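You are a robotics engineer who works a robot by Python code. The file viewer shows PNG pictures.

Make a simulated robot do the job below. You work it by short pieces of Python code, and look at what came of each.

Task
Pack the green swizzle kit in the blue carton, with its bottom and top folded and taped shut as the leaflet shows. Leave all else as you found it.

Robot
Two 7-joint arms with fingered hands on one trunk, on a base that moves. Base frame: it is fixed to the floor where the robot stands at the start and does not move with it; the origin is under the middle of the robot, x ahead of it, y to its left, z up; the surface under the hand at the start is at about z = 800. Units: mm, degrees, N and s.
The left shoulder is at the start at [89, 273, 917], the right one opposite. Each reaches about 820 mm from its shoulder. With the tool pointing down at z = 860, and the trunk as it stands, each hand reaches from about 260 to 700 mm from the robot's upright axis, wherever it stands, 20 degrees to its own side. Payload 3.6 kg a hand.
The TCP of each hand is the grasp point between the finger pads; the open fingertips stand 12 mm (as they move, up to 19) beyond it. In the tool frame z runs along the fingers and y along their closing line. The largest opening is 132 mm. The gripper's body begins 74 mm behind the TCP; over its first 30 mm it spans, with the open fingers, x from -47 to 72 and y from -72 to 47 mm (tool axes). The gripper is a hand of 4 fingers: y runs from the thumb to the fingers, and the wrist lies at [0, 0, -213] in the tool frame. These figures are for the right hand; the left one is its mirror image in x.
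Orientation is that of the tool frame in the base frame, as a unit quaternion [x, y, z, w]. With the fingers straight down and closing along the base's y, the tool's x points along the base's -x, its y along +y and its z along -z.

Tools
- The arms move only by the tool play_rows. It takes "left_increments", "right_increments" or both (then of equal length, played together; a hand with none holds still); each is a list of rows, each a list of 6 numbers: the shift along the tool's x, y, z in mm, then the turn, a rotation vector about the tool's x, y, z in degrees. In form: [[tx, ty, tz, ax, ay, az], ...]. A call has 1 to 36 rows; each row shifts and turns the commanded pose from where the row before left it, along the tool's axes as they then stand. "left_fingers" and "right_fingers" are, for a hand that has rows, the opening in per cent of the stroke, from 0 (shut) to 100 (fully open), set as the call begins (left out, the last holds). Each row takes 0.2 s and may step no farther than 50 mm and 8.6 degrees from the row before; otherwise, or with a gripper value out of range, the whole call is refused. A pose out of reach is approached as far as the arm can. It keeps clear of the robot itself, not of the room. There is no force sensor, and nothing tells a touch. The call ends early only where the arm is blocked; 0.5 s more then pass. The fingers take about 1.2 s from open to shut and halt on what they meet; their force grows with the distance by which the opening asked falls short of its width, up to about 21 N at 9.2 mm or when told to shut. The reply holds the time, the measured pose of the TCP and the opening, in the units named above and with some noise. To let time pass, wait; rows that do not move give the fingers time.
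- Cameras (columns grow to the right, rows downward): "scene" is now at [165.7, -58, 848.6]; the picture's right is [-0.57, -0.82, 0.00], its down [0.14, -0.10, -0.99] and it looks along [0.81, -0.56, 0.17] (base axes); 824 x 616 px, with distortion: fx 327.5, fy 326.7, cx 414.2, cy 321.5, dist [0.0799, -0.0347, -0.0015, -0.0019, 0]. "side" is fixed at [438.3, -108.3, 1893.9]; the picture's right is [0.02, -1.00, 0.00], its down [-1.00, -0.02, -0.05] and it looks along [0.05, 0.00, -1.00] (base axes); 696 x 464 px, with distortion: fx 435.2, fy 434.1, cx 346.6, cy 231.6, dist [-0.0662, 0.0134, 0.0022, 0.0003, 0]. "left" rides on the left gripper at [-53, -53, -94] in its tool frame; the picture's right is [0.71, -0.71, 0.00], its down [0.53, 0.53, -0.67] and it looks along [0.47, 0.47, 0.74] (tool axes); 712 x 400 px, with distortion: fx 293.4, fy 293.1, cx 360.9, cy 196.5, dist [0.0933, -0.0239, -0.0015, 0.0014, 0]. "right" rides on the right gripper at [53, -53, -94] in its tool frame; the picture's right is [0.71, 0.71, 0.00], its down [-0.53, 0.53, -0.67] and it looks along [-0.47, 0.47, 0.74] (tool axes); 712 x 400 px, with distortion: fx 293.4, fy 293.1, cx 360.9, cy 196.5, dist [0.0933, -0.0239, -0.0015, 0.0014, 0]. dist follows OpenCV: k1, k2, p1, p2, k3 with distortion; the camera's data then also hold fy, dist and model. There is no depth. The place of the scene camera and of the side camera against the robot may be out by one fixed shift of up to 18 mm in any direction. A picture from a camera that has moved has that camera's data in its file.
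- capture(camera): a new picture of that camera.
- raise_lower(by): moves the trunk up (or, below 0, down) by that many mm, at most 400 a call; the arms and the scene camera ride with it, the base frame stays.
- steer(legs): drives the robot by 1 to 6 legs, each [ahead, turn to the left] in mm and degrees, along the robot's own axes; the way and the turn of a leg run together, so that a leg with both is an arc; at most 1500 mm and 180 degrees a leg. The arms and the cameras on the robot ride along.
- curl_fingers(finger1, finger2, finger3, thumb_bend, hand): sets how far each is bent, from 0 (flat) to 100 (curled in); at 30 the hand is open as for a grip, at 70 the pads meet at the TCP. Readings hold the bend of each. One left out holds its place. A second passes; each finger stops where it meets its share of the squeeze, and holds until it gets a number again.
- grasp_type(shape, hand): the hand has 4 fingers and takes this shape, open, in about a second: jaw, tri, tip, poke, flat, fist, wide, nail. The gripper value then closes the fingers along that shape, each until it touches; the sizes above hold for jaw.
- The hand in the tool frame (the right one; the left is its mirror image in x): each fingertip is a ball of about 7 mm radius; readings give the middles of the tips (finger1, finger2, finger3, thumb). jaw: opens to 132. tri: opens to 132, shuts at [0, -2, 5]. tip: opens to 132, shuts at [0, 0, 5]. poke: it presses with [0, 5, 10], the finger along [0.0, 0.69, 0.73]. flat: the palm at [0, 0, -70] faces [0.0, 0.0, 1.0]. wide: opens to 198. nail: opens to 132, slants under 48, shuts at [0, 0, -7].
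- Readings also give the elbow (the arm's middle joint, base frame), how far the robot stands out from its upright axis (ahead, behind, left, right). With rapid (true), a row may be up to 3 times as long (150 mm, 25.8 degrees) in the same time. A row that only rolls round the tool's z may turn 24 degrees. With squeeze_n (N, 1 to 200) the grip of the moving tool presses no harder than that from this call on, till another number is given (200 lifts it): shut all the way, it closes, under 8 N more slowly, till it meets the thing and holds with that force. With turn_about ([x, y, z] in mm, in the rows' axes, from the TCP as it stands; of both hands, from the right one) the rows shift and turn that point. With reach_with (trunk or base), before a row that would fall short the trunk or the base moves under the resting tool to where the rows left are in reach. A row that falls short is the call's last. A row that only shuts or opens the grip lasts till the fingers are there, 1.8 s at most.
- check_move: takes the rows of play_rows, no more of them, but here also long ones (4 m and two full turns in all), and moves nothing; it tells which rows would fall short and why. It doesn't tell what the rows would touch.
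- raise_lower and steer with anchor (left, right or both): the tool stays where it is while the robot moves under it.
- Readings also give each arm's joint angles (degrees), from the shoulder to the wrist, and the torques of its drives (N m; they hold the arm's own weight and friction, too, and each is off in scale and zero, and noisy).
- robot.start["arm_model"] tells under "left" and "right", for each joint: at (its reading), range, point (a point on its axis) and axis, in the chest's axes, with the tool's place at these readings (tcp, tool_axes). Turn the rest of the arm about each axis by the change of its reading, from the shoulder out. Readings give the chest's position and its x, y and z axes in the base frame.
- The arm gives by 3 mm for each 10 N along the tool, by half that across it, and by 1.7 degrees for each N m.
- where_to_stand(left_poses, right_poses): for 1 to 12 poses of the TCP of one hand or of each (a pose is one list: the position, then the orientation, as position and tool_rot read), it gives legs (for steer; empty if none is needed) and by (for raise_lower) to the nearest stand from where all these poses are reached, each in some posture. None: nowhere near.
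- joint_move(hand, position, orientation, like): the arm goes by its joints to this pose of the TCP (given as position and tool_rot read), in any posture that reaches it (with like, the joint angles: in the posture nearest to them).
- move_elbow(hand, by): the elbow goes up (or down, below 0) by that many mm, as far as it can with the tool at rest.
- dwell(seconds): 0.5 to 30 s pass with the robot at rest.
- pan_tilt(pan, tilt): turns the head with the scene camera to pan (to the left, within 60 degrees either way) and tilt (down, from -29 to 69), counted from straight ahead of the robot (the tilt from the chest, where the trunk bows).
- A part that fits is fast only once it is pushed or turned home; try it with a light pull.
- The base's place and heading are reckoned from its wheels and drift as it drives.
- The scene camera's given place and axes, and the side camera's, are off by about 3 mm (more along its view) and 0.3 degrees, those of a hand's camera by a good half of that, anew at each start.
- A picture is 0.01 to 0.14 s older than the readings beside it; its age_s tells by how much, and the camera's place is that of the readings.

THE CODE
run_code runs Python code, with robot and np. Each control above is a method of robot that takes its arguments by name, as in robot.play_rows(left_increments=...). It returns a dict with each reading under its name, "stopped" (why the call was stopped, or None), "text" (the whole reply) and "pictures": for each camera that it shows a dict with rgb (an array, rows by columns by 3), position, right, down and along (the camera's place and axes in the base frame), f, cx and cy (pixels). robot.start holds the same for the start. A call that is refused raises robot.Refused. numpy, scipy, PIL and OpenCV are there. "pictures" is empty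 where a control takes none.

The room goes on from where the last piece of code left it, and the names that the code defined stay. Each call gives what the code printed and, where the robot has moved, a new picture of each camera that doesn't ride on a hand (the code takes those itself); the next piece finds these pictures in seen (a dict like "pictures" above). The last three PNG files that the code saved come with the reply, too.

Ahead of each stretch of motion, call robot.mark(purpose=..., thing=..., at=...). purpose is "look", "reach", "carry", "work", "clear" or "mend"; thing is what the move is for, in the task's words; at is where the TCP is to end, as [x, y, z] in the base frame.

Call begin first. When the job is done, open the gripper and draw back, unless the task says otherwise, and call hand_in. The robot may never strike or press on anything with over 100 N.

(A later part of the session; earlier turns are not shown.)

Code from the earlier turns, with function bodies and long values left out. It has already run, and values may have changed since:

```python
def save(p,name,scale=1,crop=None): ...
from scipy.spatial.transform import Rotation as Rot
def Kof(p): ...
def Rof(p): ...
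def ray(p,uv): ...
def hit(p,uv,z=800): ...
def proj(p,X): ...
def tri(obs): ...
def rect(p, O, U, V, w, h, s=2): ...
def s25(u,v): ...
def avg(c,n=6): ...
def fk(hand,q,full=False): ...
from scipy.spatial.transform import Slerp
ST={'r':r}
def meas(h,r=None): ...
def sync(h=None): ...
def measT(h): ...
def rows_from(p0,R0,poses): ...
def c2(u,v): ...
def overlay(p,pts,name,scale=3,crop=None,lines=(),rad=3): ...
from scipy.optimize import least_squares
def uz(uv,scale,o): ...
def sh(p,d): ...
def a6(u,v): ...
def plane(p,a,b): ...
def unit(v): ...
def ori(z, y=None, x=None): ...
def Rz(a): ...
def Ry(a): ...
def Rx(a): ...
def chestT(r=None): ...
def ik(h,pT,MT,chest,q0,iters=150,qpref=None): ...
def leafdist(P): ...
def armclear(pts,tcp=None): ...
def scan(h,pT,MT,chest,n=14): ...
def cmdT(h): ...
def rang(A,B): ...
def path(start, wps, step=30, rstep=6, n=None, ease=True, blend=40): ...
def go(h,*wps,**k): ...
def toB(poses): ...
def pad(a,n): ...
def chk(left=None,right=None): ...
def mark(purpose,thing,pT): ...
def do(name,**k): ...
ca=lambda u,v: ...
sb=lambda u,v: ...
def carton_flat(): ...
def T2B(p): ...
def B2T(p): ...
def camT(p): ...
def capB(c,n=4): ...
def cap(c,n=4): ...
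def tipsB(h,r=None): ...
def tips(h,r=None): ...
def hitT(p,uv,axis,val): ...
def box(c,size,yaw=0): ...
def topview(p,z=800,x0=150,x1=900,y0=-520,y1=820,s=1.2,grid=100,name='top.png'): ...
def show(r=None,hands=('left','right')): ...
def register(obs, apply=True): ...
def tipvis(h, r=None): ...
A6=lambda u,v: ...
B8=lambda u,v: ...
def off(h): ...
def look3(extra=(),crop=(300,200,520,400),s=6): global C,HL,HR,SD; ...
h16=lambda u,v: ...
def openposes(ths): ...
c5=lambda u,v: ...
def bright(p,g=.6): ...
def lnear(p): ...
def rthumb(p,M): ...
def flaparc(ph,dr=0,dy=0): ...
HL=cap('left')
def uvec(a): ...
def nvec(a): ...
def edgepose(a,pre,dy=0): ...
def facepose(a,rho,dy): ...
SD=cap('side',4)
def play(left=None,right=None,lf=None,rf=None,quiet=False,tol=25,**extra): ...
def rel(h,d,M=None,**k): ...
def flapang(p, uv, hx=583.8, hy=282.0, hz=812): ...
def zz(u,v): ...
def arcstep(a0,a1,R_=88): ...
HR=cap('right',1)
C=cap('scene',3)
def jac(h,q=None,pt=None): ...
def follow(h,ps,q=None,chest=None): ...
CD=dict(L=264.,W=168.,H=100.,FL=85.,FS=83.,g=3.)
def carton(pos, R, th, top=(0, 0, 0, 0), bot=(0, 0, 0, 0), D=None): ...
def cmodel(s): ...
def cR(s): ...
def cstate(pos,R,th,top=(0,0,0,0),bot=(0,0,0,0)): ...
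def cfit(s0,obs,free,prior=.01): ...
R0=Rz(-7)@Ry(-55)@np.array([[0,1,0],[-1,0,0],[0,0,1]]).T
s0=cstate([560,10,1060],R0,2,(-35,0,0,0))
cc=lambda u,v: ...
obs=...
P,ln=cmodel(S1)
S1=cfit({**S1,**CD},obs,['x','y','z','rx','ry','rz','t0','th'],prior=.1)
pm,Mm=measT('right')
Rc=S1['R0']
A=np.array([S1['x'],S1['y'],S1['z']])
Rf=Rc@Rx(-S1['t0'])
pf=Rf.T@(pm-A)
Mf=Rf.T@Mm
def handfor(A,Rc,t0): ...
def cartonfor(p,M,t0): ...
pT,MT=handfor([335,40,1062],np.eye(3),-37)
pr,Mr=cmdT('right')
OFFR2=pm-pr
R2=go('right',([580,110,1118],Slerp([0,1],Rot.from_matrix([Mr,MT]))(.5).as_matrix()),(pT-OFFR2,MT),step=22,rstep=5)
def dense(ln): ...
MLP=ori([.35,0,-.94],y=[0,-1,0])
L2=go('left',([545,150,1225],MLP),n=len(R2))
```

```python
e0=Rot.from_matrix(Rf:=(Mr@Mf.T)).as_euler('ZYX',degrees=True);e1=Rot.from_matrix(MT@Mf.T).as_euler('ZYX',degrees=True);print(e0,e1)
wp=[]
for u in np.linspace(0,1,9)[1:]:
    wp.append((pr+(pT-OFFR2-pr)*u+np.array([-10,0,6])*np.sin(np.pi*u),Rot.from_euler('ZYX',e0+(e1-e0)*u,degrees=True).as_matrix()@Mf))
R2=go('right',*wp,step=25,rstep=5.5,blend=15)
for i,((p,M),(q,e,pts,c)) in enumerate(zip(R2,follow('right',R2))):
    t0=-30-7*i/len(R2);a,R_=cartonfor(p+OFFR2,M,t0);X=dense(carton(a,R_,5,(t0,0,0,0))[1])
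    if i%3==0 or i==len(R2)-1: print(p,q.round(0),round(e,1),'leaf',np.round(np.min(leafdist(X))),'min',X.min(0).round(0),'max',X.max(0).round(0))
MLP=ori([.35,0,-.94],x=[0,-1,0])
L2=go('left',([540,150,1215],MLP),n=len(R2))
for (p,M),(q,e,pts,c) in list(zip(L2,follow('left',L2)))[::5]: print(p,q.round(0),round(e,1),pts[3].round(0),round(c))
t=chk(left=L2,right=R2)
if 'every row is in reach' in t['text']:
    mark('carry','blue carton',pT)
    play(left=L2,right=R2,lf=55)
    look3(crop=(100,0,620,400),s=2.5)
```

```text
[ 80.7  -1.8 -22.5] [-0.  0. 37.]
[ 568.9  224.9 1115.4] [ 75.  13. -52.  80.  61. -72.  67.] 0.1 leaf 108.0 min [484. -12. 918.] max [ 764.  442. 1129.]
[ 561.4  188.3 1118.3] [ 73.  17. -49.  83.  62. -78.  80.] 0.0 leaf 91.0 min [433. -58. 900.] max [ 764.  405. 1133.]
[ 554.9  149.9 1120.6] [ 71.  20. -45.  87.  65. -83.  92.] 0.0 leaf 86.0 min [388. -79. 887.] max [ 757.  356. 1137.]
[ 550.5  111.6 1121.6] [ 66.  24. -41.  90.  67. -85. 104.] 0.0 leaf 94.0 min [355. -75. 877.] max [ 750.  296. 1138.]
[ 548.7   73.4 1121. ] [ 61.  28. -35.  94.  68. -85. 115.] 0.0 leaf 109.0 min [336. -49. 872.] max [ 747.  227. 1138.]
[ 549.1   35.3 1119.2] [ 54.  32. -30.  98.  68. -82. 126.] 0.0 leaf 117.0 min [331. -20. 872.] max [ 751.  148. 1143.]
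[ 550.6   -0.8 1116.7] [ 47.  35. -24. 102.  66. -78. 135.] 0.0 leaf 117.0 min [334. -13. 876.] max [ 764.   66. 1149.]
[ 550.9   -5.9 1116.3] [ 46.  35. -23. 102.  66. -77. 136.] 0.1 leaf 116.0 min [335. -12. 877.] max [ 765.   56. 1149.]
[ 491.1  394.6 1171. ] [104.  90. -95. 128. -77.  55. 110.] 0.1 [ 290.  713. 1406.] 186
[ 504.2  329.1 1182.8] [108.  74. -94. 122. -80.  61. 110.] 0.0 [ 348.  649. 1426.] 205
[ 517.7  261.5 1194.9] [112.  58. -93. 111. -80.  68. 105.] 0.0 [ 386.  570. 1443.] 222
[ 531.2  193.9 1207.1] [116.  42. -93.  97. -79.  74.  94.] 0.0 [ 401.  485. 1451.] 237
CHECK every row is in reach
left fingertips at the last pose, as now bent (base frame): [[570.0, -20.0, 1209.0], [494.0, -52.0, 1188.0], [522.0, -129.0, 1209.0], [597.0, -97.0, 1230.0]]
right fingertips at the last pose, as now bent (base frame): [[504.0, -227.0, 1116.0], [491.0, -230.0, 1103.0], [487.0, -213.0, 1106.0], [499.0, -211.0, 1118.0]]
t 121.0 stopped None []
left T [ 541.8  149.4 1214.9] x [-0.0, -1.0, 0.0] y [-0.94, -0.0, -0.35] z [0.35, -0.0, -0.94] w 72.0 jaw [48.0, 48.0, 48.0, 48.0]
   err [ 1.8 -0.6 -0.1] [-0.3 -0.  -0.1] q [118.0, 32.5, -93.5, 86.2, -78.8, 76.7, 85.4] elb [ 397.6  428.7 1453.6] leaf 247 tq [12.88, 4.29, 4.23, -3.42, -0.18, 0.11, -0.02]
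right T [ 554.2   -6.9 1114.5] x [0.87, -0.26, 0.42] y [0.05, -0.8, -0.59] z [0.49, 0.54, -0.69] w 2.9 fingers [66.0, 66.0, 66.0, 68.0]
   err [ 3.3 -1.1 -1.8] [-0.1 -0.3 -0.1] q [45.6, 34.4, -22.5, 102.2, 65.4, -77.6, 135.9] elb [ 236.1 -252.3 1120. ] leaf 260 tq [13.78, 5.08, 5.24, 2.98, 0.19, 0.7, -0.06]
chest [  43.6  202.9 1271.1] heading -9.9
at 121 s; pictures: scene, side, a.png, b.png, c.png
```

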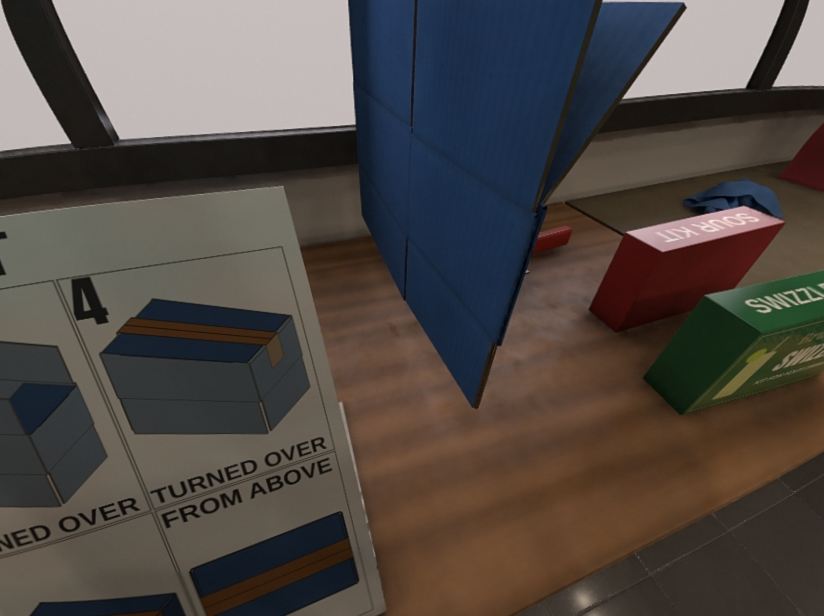

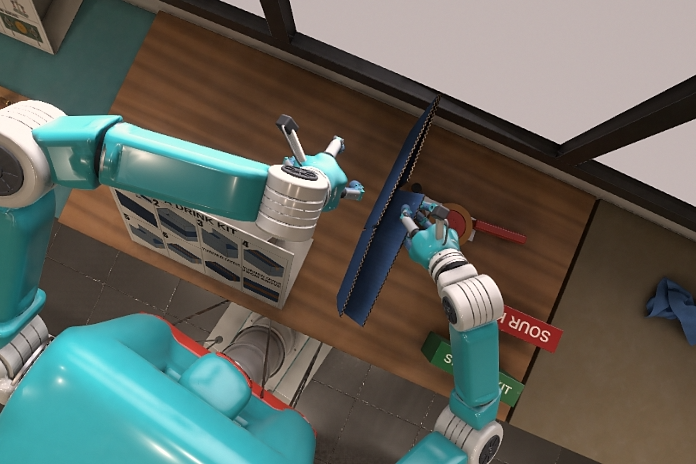

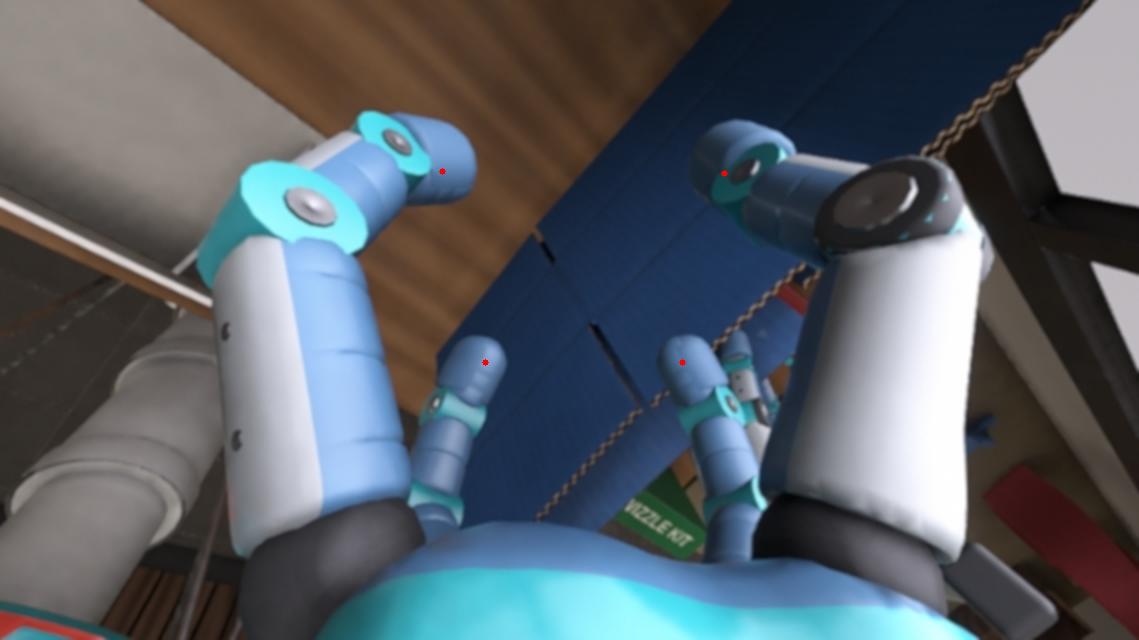

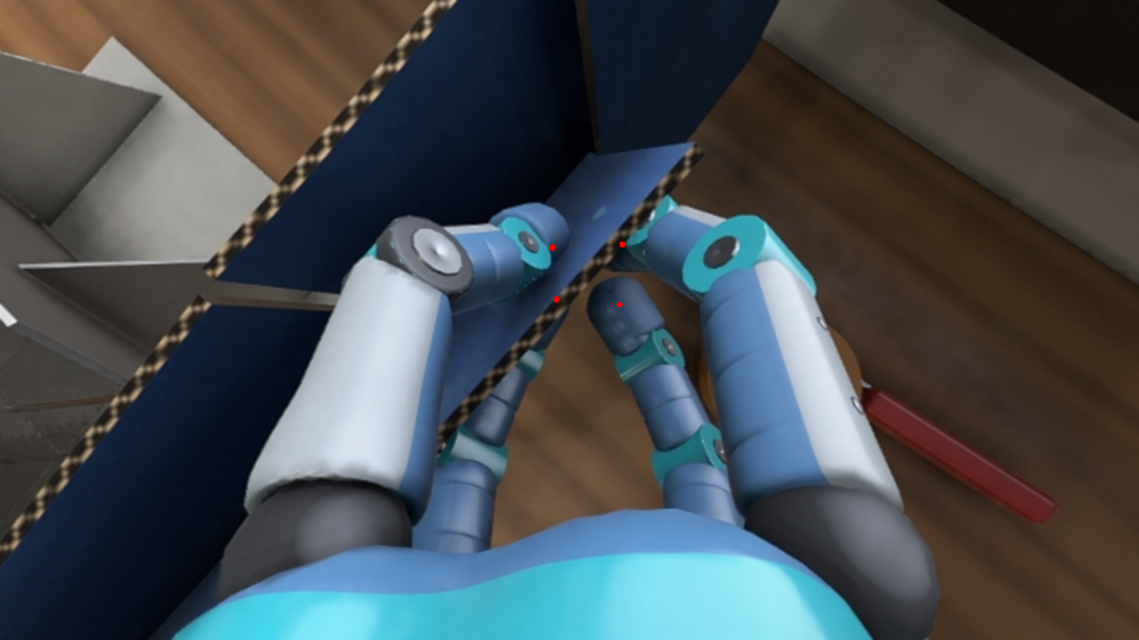

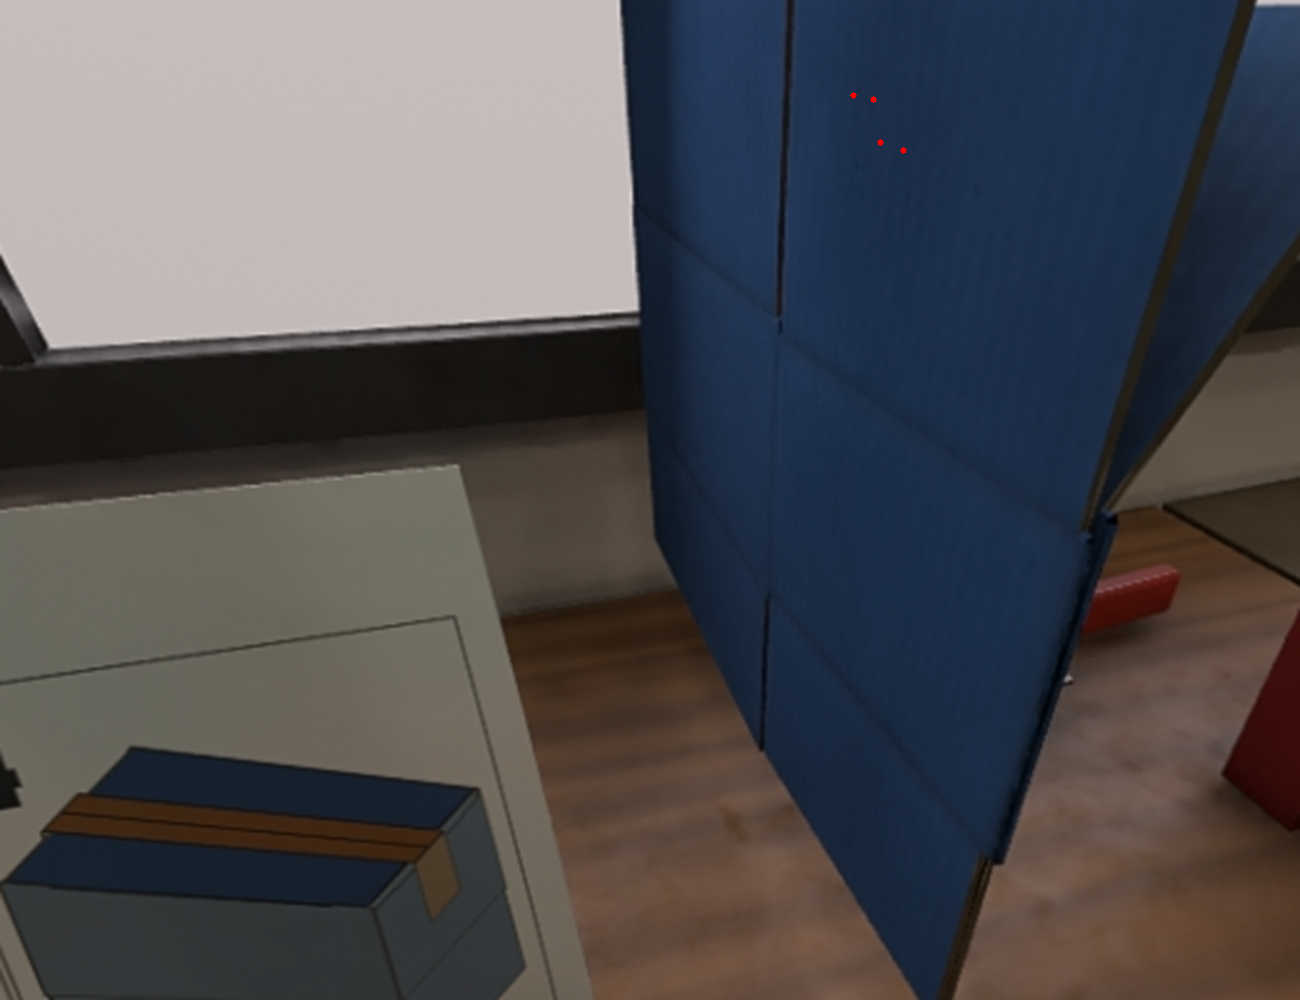

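```python
cc=lambda u,v:(100+(u+.5)/2.5-.5,(v+.5)/2.5-.5)
s0=cstate([335,40,1062],np.eye(3),4,(-30,0,0,0))
save(SD,'a.png',6,(310,80,480,340))
obs=[(C,'t0a',(684,4)),(C,'At',cc(1105,515)),(C,'Ab',cc(998,862)),(C,'Dt',cc(780,322)),(C,'Db',cc(767,597)),(C,'b3a',cc(762,750)),(C,'b3b',(476,408)),(C,'b2a',cc(655,540)),(C,'Ct',cc(634,207)),
 (HR,'t0b',(697/1.6,148/1.6)),(HR,'t2b',(213/1.6,275/1.6)),(HR,'t3a',(205/1.6,300/1.6)),(HL,'t3a',(643/1.6,407/1.6)),(HL,'Dt',(594/1.6,325/1.6)),(HL,'b3a',(534/1.6,231/1.6)),(HL,'Db',(553/1.6,262/1.6)),(HL,'b3b',(437/1.6,355/1.6)),(SD,'t2a',(438,96)),(SD,'t0a',(364,326)),(SD,'t3b',(342,315))]
S2=cfit(s0,obs,['x','y','z','rx','ry','rz','t0','th','L','W','H','FL','FS'],prior=.1)
P,ln=cmodel(S2)
overlay(SD,[],'a.png',5,(280,80,520,340),lines=ln);overlay(HL,[],'b.png',1.8,lines=ln);overlay(C,[],'c.png',2,(250,0,750,450),lines=ln)
for k in ['At','Bt','Ct','Dt','t2a','t2b','t1a','t0b','b2a','b3b']: print(k,P[k])
print(tips('right'))
```

```text
{'x': 335.4, 'y': 39.6, 'z': 1061.7, 'rx': 3.6, 'ry': -0.3, 'rz': -1.2, 't0': -26.8, 'th': 5.0, 'L': 259.3, 'W': 170.7, 'H': 101.8, 'FL': 85.9, 'FS': 83.2}
res [('t0a', [0.1, 0.2]), ('At', [1.9, 0.1]), ('Ab', [-1.2, -0.5]), ('Dt', [1.4, -0.2]), ('Db', [1.1, -0.0]), ('b3a', [0.9, 1.5]), ('b3b', [-1.2, -1.1]), ('b2a', [-0.1, 0.3]), ('Ct', [0.6, -0.1]), ('t0b', [-0.0, 0.1]), ('t2b', [-0.2, -0.2]), ('t3a', [0.3, -0.5]), ('t3a', [-0.5, 2.6]), ('Dt', [-0.7, -1.0]), ('b3a', [-2.0, -0.1]), ('Db', [0.6, -0.1]), ('b3b', [-0.0, 0.5]), ('t2a', [-0.3, -4.4]), ('t0a', [-1.6, -1.1]), ('t3b', [-0.0, 1.1])]
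axes [[1.0, -0.022, 0.005], [0.021, 0.998, 0.063], [-0.006, -0.063, 0.998]]
At [ 335.4   39.6 1061.7]
Bt [ 594.5   34.  1062.9]
Ct [ 764.8   45.1 1064.6]
Dt [ 505.6   50.7 1063.5]
t2a [ 761.3   39.7 1150.4]
t2b [ 508.1   45.2 1149.2]
t1a [ 597.    28.9 1146. ]
t0b [ 590.3   -9.4 1137. ]
b2a [763.   57.  877.3]
b3b [339.4  51.5 877.1]
[[ 568.7   -6.9 1116.2]
 [ 557.2  -15.1 1102.5]
 [ 547.    -0.9 1105.8]
 [ 556.7    6.3 1117.7]]
at 121 s; pictures: a.png, b.png, c.png
```

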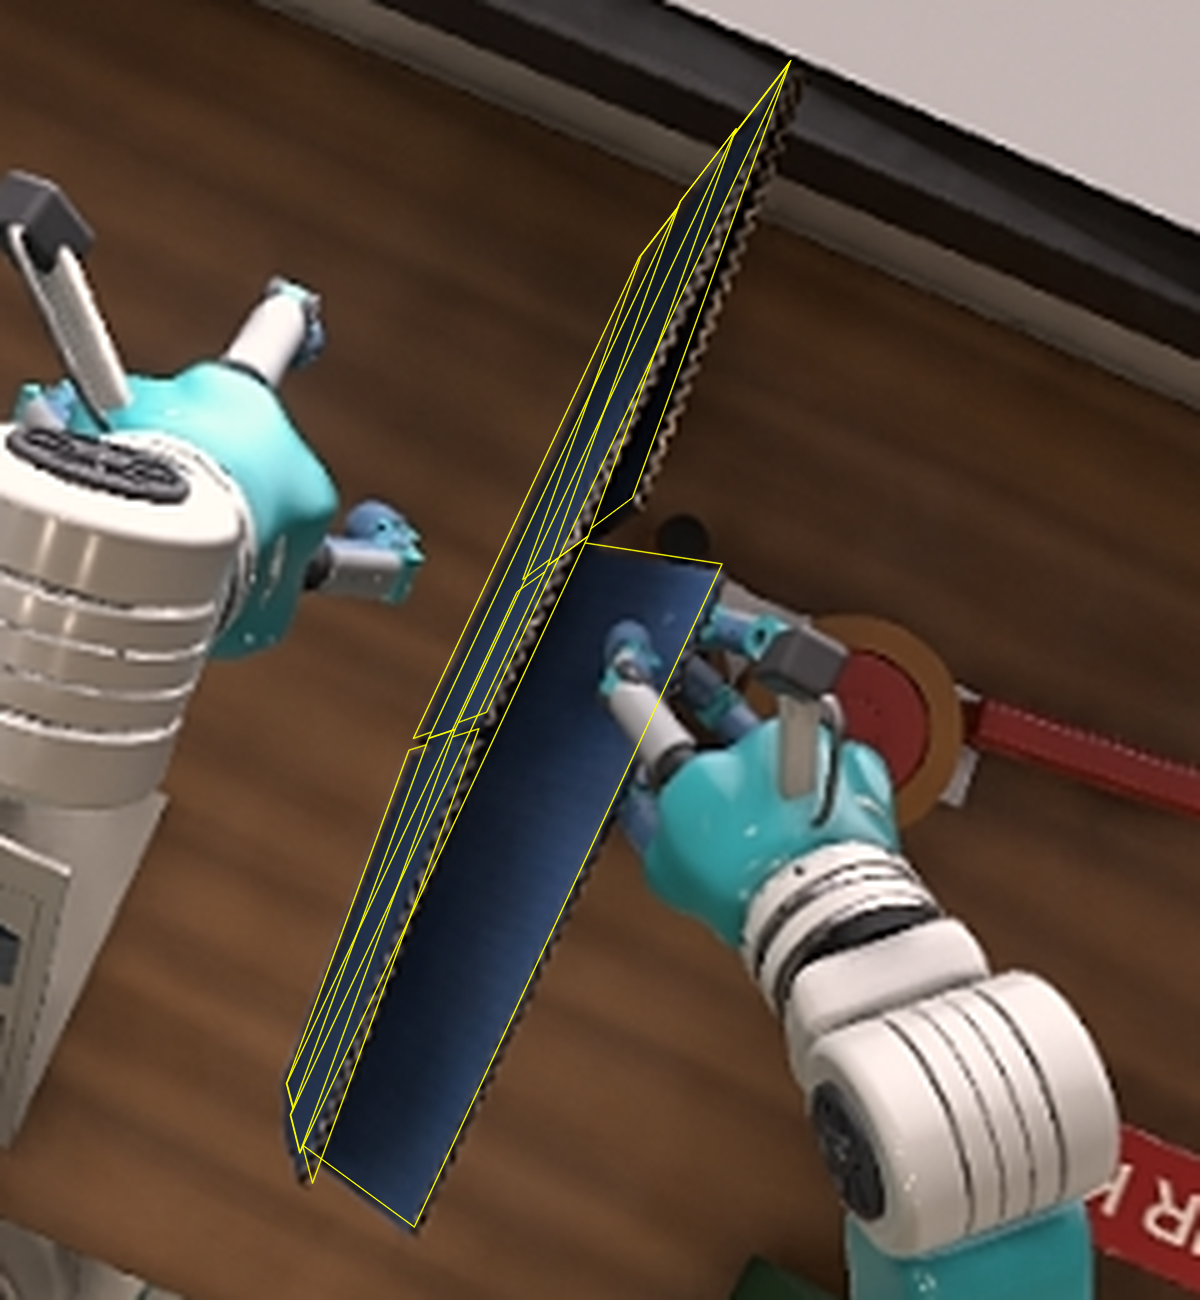

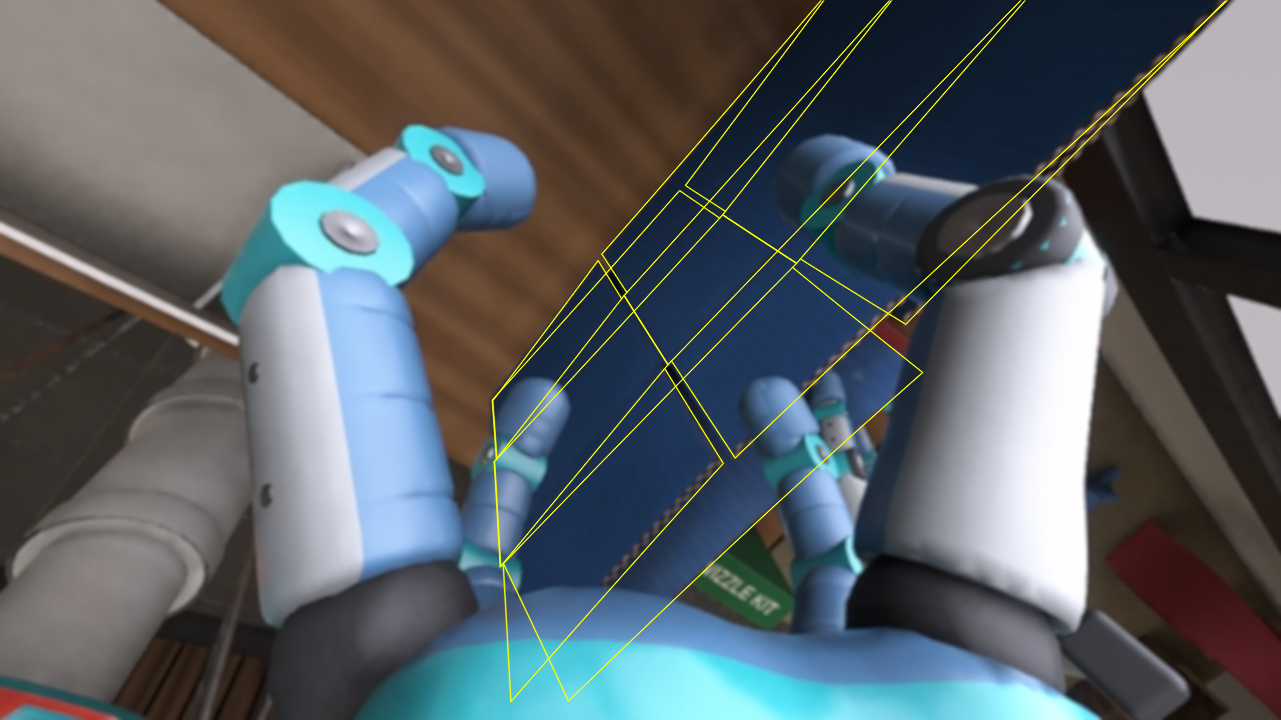

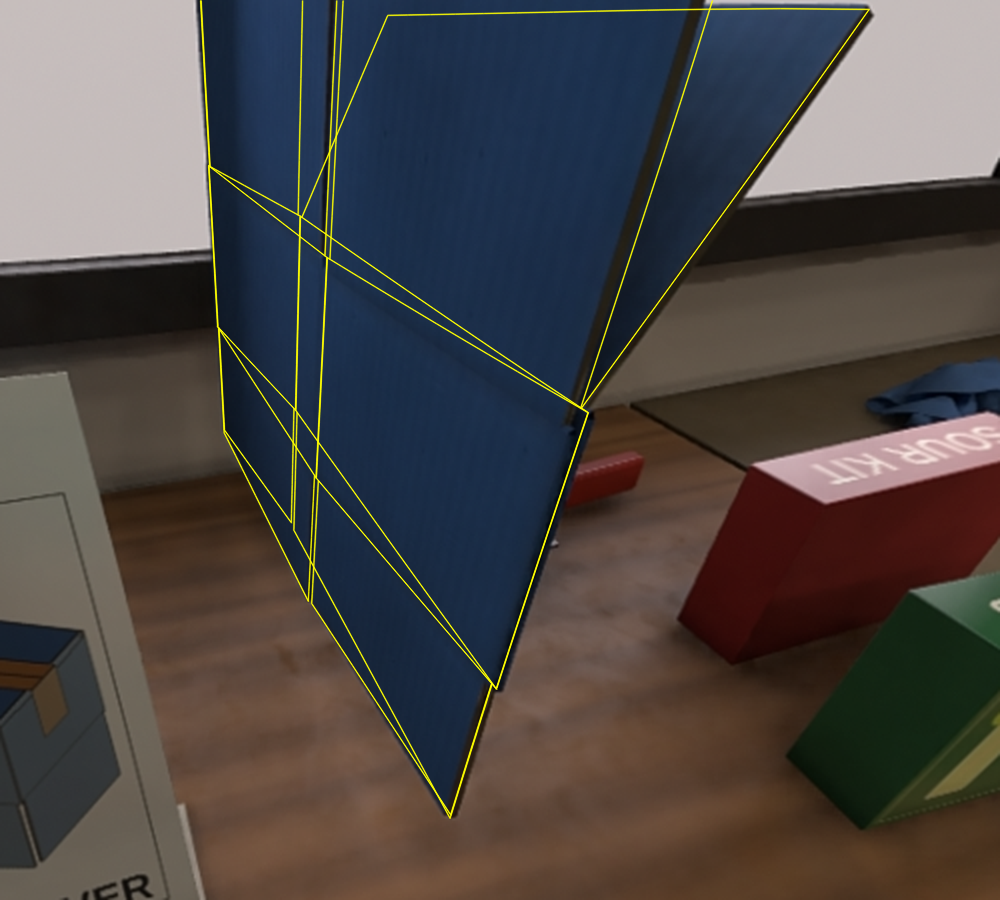

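```python
OFFL=np.array([1.5,0,-.7])
MLP=Rx(3)@ori([.35,0,-.94],x=[0,-1,0])
L3=go('left',(np.array([581,78,1178])-OFFL,MLP),(np.array([581,60,1170])-OFFL,MLP),(np.array([580,62,1150])-OFFL,MLP),step=18,blend=10)
t=chk(left=L3)
if 'every row is in reach' in t['text']:
    mark('reach','blue carton flap',[580,62,1124])
    play(left=L3,lf=46)
    look3(crop=(100,0,620,400),s=2.5);overlay(SD,[],'c.png',6,(300,120,480,300))
    print(tips('left'))
```

```text
CHECK every row is in reach
left fingertips at the last pose, as now bent (base frame): [[563.0, -131.0, 1147.0], [509.0, -153.0, 1130.0], [528.0, -209.0, 1142.0], [582.0, -187.0, 1160.0]]
t 123.1 stopped None []
left T [ 579.2   62.3 1149.3] x [0.0, -1.0, -0.05] y [-0.94, 0.02, -0.34] z [0.34, 0.05, -0.94] w 60.1 jaw [52.0, 52.0, 52.0, 51.0]
   err [ 0.7  0.3 -1.4] [0.1 0.2 0.1] q [112.0, 8.4, -95.6, 52.5, -79.9, 77.9, 74.4] elb [ 389.2  314.1 1379.9] leaf 241 tq [14.21, 6.86, 3.16, -2.34, -0.32, -0.05, 0.06]
chest [  43.7  202.8 1271.1] heading -9.9
[[ 581.3   99.4 1147. ]
 [ 546.    63.3 1132. ]
 [ 582.1   25.8 1142. ]
 [ 615.9   61.9 1157.5]]
at 123 s; pictures: scene, side, a.png, b.png, c.png
```

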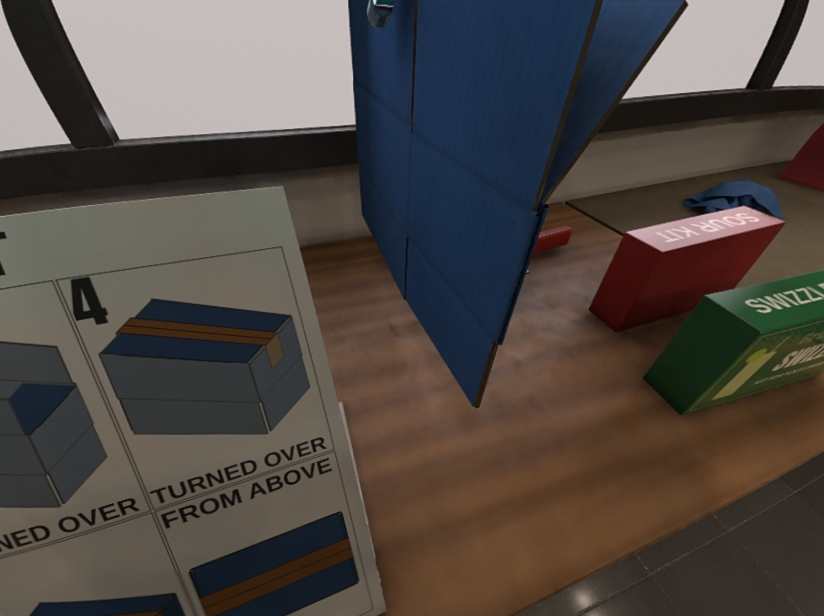

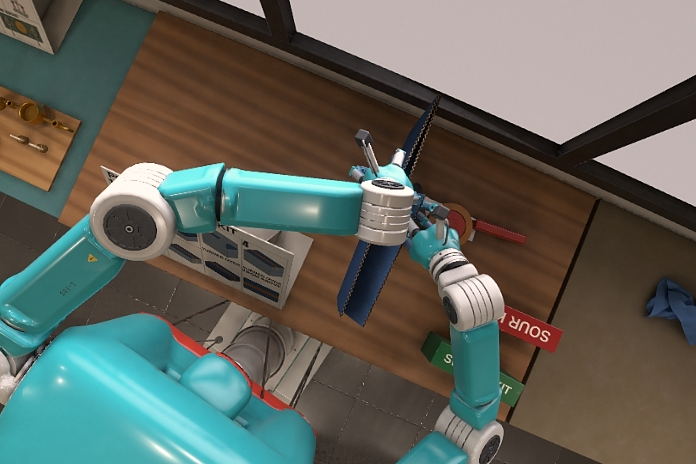

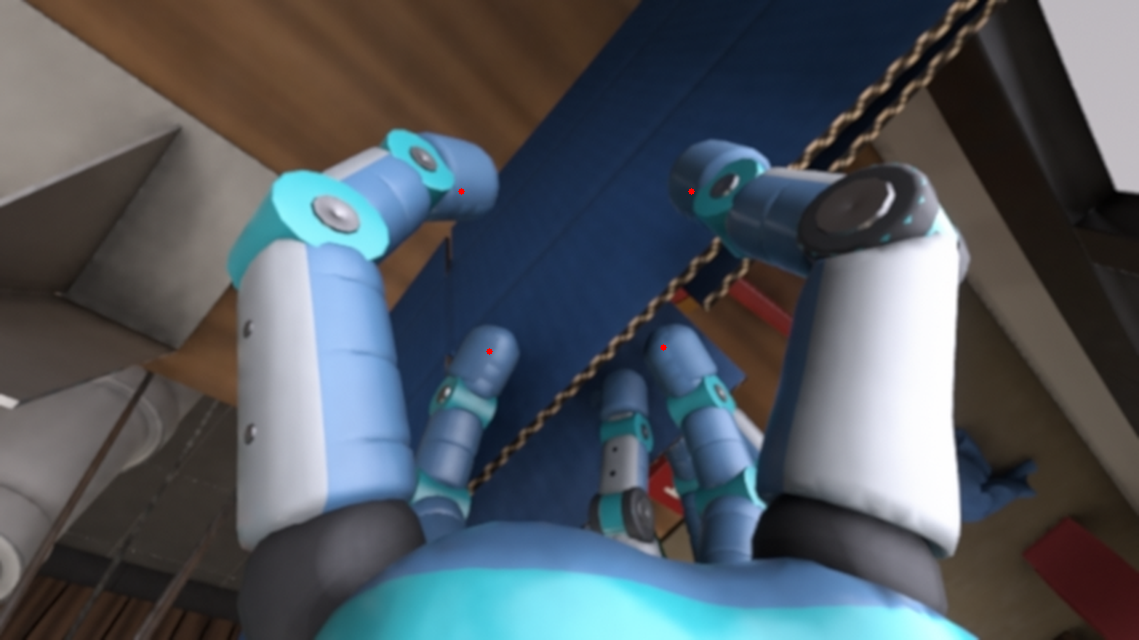

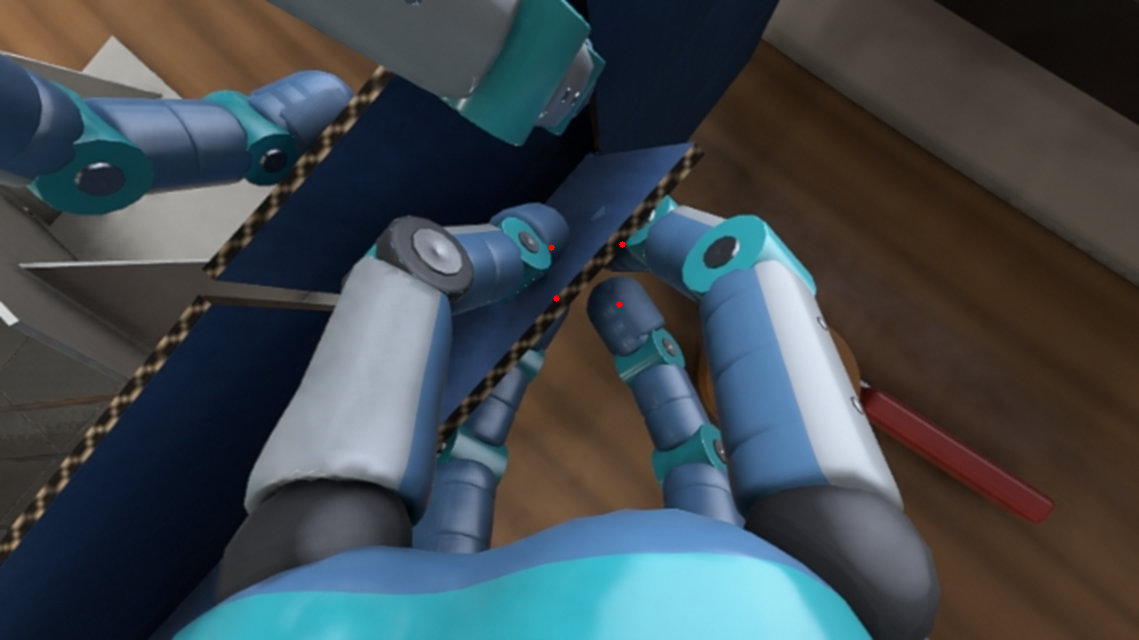

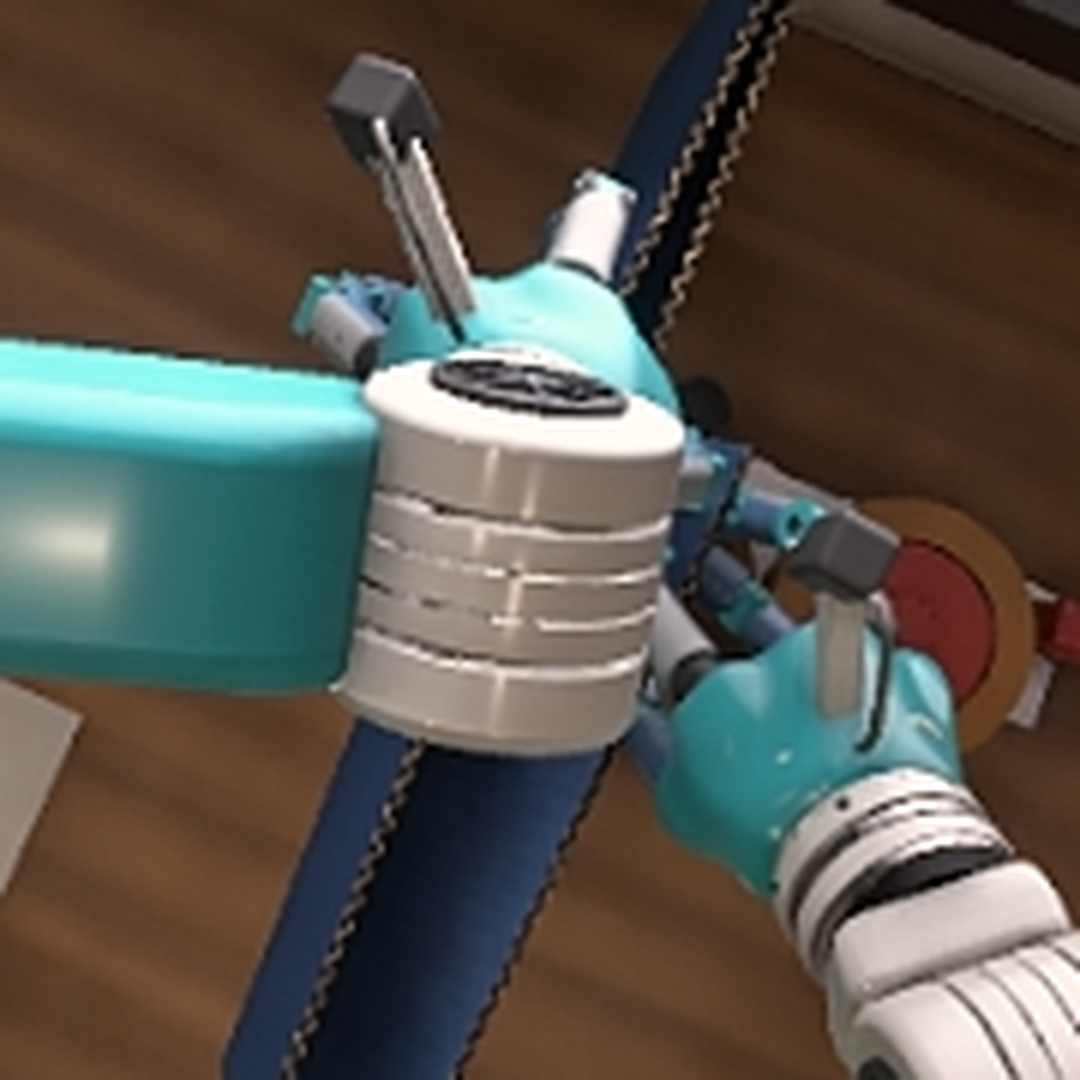

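```python
mark('reach','blue carton flap',[581,64,1123])
play(left=go('left',(np.array([581,64,1123])-OFFL,MLP),n=4),lf=36,quiet=True)
r=do('curl_fingers',finger3=80,hand='left');show();print(r['left_fingertips'],r['right_fingertips'])
look3(crop=(100,0,620,400),s=2.5);overlay(SD,[],'c.png',5,(280,80,520,340))
```

```text
t 125.4 stopped None []
left T [ 581.1   63.9 1122. ] x [-0.0, -1.0, -0.05] y [-0.94, 0.02, -0.34] z [0.35, 0.05, -0.94] w 27.8 fingers [55.0, 55.0, 67.0, 55.0]
   err [ 1.6 -0.1 -1.7] [-0.1  0.2 -0.1] q [109.7, 8.1, -96.9, 53.9, -81.5, 75.3, 76.0] elb [ 390.4  315.8 1371. ] leaf 225 tq [13.96, 7.3, 2.64, -2.76, -0.51, 0.16, 0.06]
right T [ 552.2   -6.1 1115.3] x [0.87, -0.26, 0.42] y [0.05, -0.8, -0.59] z [0.49, 0.54, -0.69] w 2.8 fingers [66.0, 66.0, 66.0, 68.0]
   err [ 1.3 -0.2 -1. ] [-0.1 -0.3  0.1] q [45.7, 34.4, -22.5, 102.1, 65.5, -77.6, 135.8] elb [ 235.2 -253.  1118.5] leaf 260 tq [12.57, 4.62, 5.11, 3.05, 0.15, 0.62, -0.03]
chest [  43.7  202.8 1271.1] heading -9.9
[[-31.2, 0.3, 4.7], [-0.4, 31.4, 4.8], [14.3, 0.0, 2.1], [0.7, -30.2, 5.2]] [[13.4, -0.4, 5.9], [-0.2, 13.8, 5.4], [-11.4, 0.0, 5.8], [0.2, -12.4, 6.1]]
at 125 s; pictures: scene, side, a.png, b.png, c.png
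```

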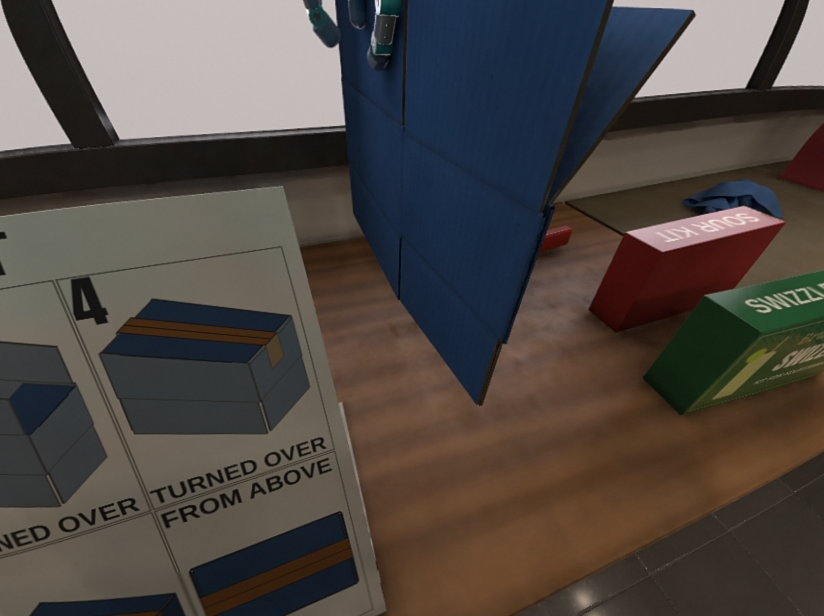

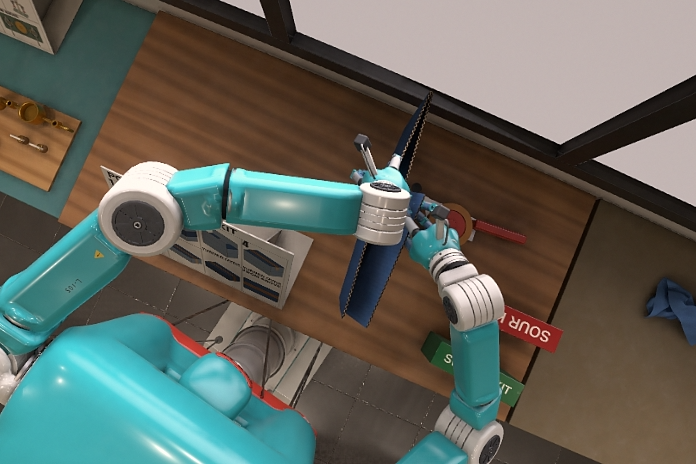

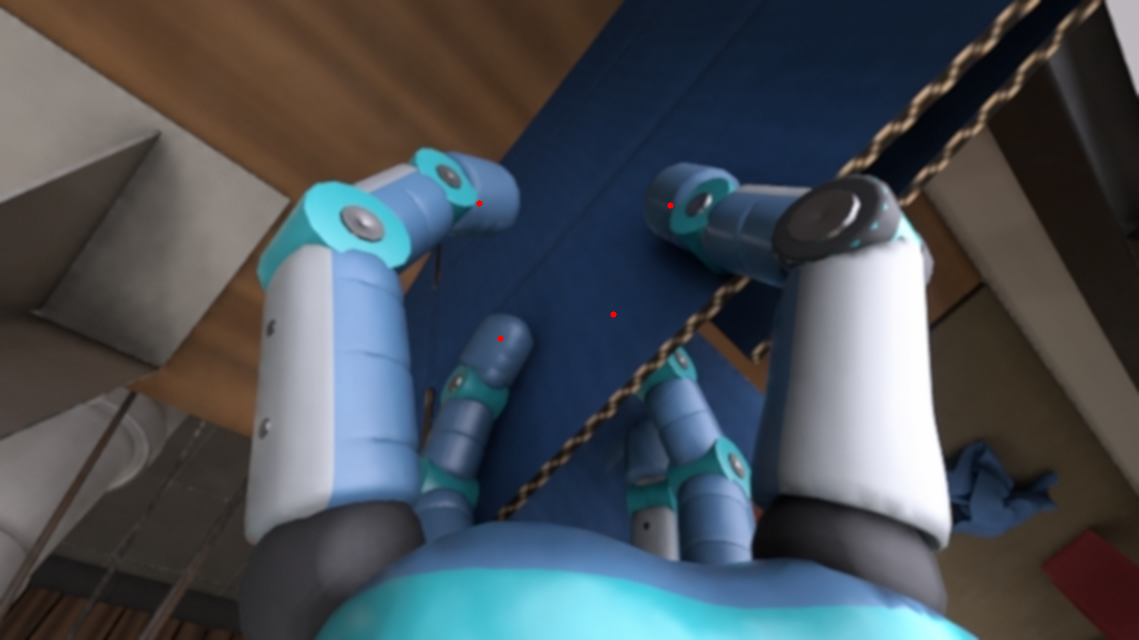

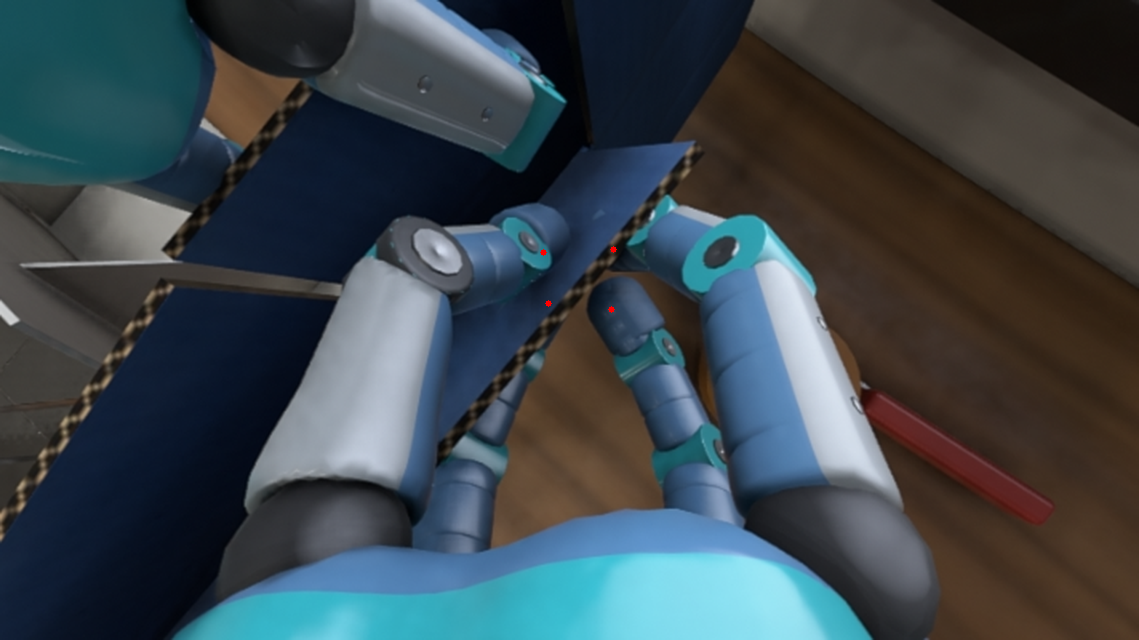

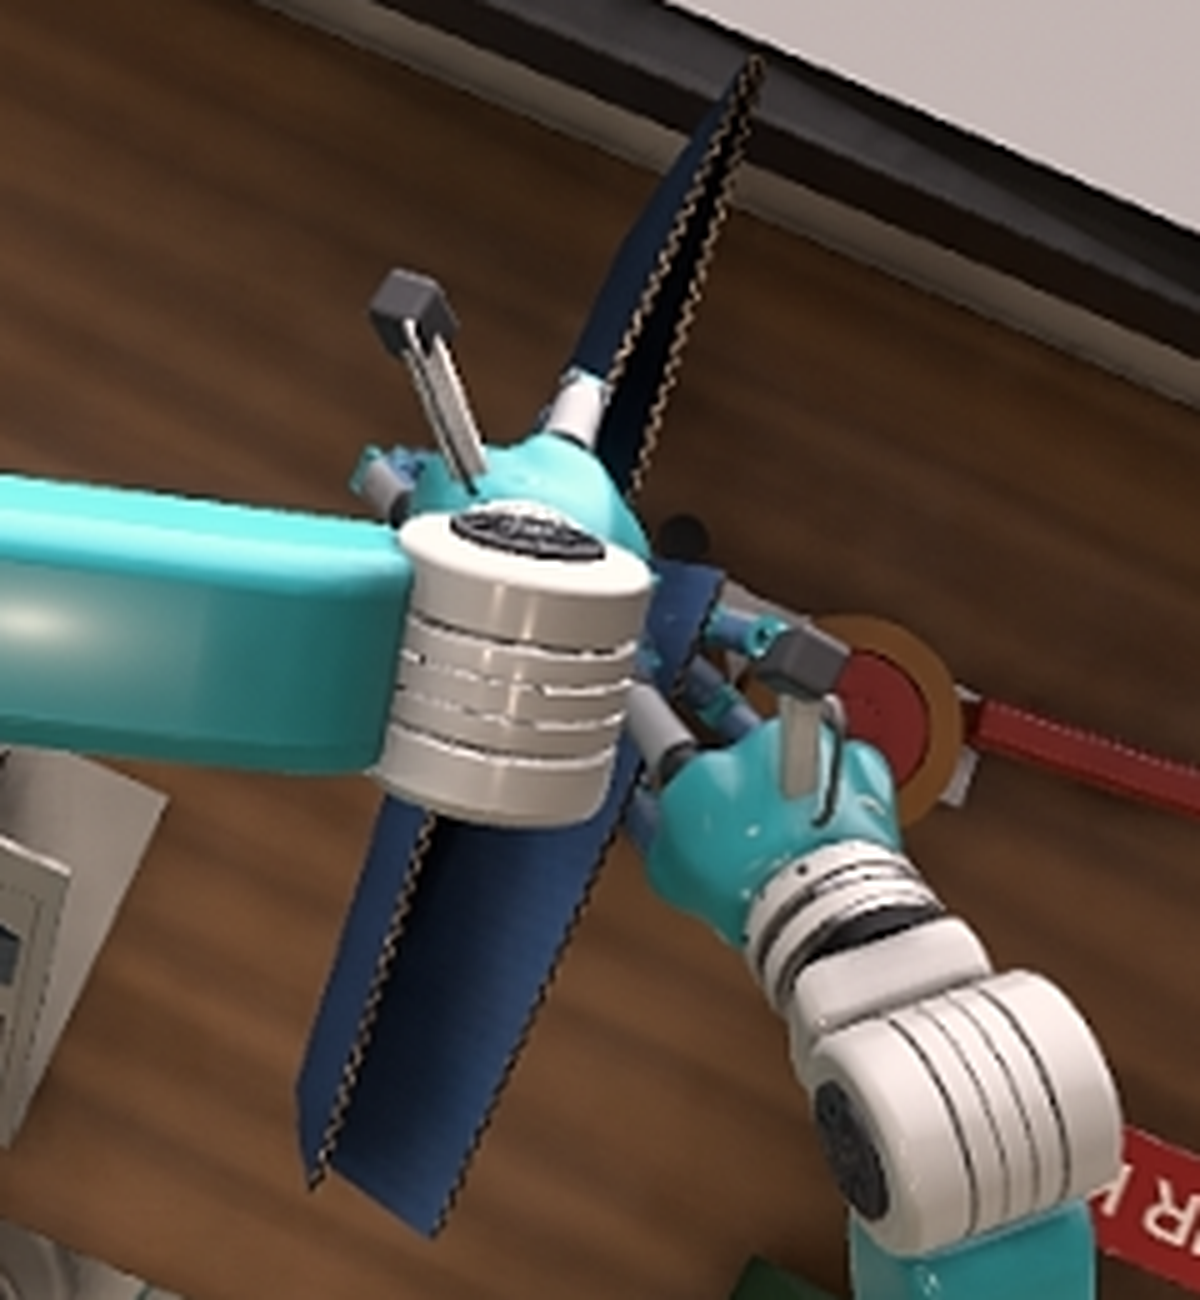

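```python
pl0,Ml0=cmdT('left');pr0,Mr0=cmdT('right');TH0=8.
dv=lambda th:170*np.array([np.cos(np.radians(th)),np.sin(np.radians(th)),0])
def openposes(ths):
    L=[];R=[]
    for th in ths:
        rel_=dv(th)-dv(TH0);dA=np.array([50*(th-TH0)/(120-TH0),-rel_[1],0])
        R.append((pr0+dA,Mr0));L.append((pl0+dA+rel_,Ml0))
    return L,R
def eased(a,b,n):
    v=np.ones(n);v[0]=v[-1]=.45;v[1]=v[-2]=.85;return a+(b-a)*np.cumsum(v)/v.sum()
Lo,Ro=openposes(np.linspace(8,125,24));chk(left=Lo,right=Ro)
Lo,Ro=openposes(eased(8,60,11))
mark('work','blue carton',Ro[-1][0])
play(left=Lo,right=Ro);r=ST['r'];print(r['left_fingertips'],r['right_fingertips'])
look3(crop=(100,0,824,616),s=1.6);overlay(SD,[],'c.png',5,(280,120,520,380))
```

```text
CHECK every row is in reach
left fingertips at the last pose, as now bent (base frame): [[364.0, -54.0, 1120.0], [325.0, -70.0, 1107.0], [345.0, -96.0, 1120.0], [377.0, -94.0, 1128.0]]
right fingertips at the last pose, as now bent (base frame): [[505.0, -354.0, 1117.0], [492.0, -357.0, 1104.0], [488.0, -339.0, 1106.0], [500.0, -337.0, 1118.0]]
t 128.1 stopped None []
left T [ 520.6   64.  1120.9] x [0.0, -1.0, -0.05] y [-0.94, 0.02, -0.35] z [0.35, 0.05, -0.94] w 27.9 fingers [55.0, 55.0, 67.0, 55.0]
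   err [ 1.3 -0.  -2.8] [-0.2  0.2  0.1] q [113.3, 12.0, -96.6, 71.4, -82.3, 74.6, 89.7] elb [ 393.3  332.6 1395. ] leaf 187 tq [12.83, 5.78, 3.58, -2.73, -0.06, 0.52, 0.01]
right T [ 574.7 -130.5 1115.9] x [0.87, -0.25, 0.42] y [0.05, -0.8, -0.59] z [0.48, 0.54, -0.69] w 2.8 fingers [67.0, 66.0, 66.0, 68.0]
   err [ 0.6 -1.1 -0.4] [-0.2 -0.3  0.3] q [44.7, 43.0, -15.0, 87.6, 78.4, -78.1, 115.9] elb [ 213.  -288.9 1141.3] leaf 375 tq [13.36, 7.3, 5.35, 2.53, -0.05, 0.78, 0.09]
chest [  43.6  202.8 1271.2] heading -9.9
[[-31.2, 0.3, 4.7], [-0.4, 31.4, 4.8], [14.3, 0.0, 2.1], [0.7, -30.2, 5.2]] [[13.2, 0.4, 4.4], [-0.2, 13.8, 5.4], [-14.7, -0.6, 3.9], [0.2, -12.4, 6.1]]
at 128 s; pictures: scene, side, a.png, b.png, c.png
```

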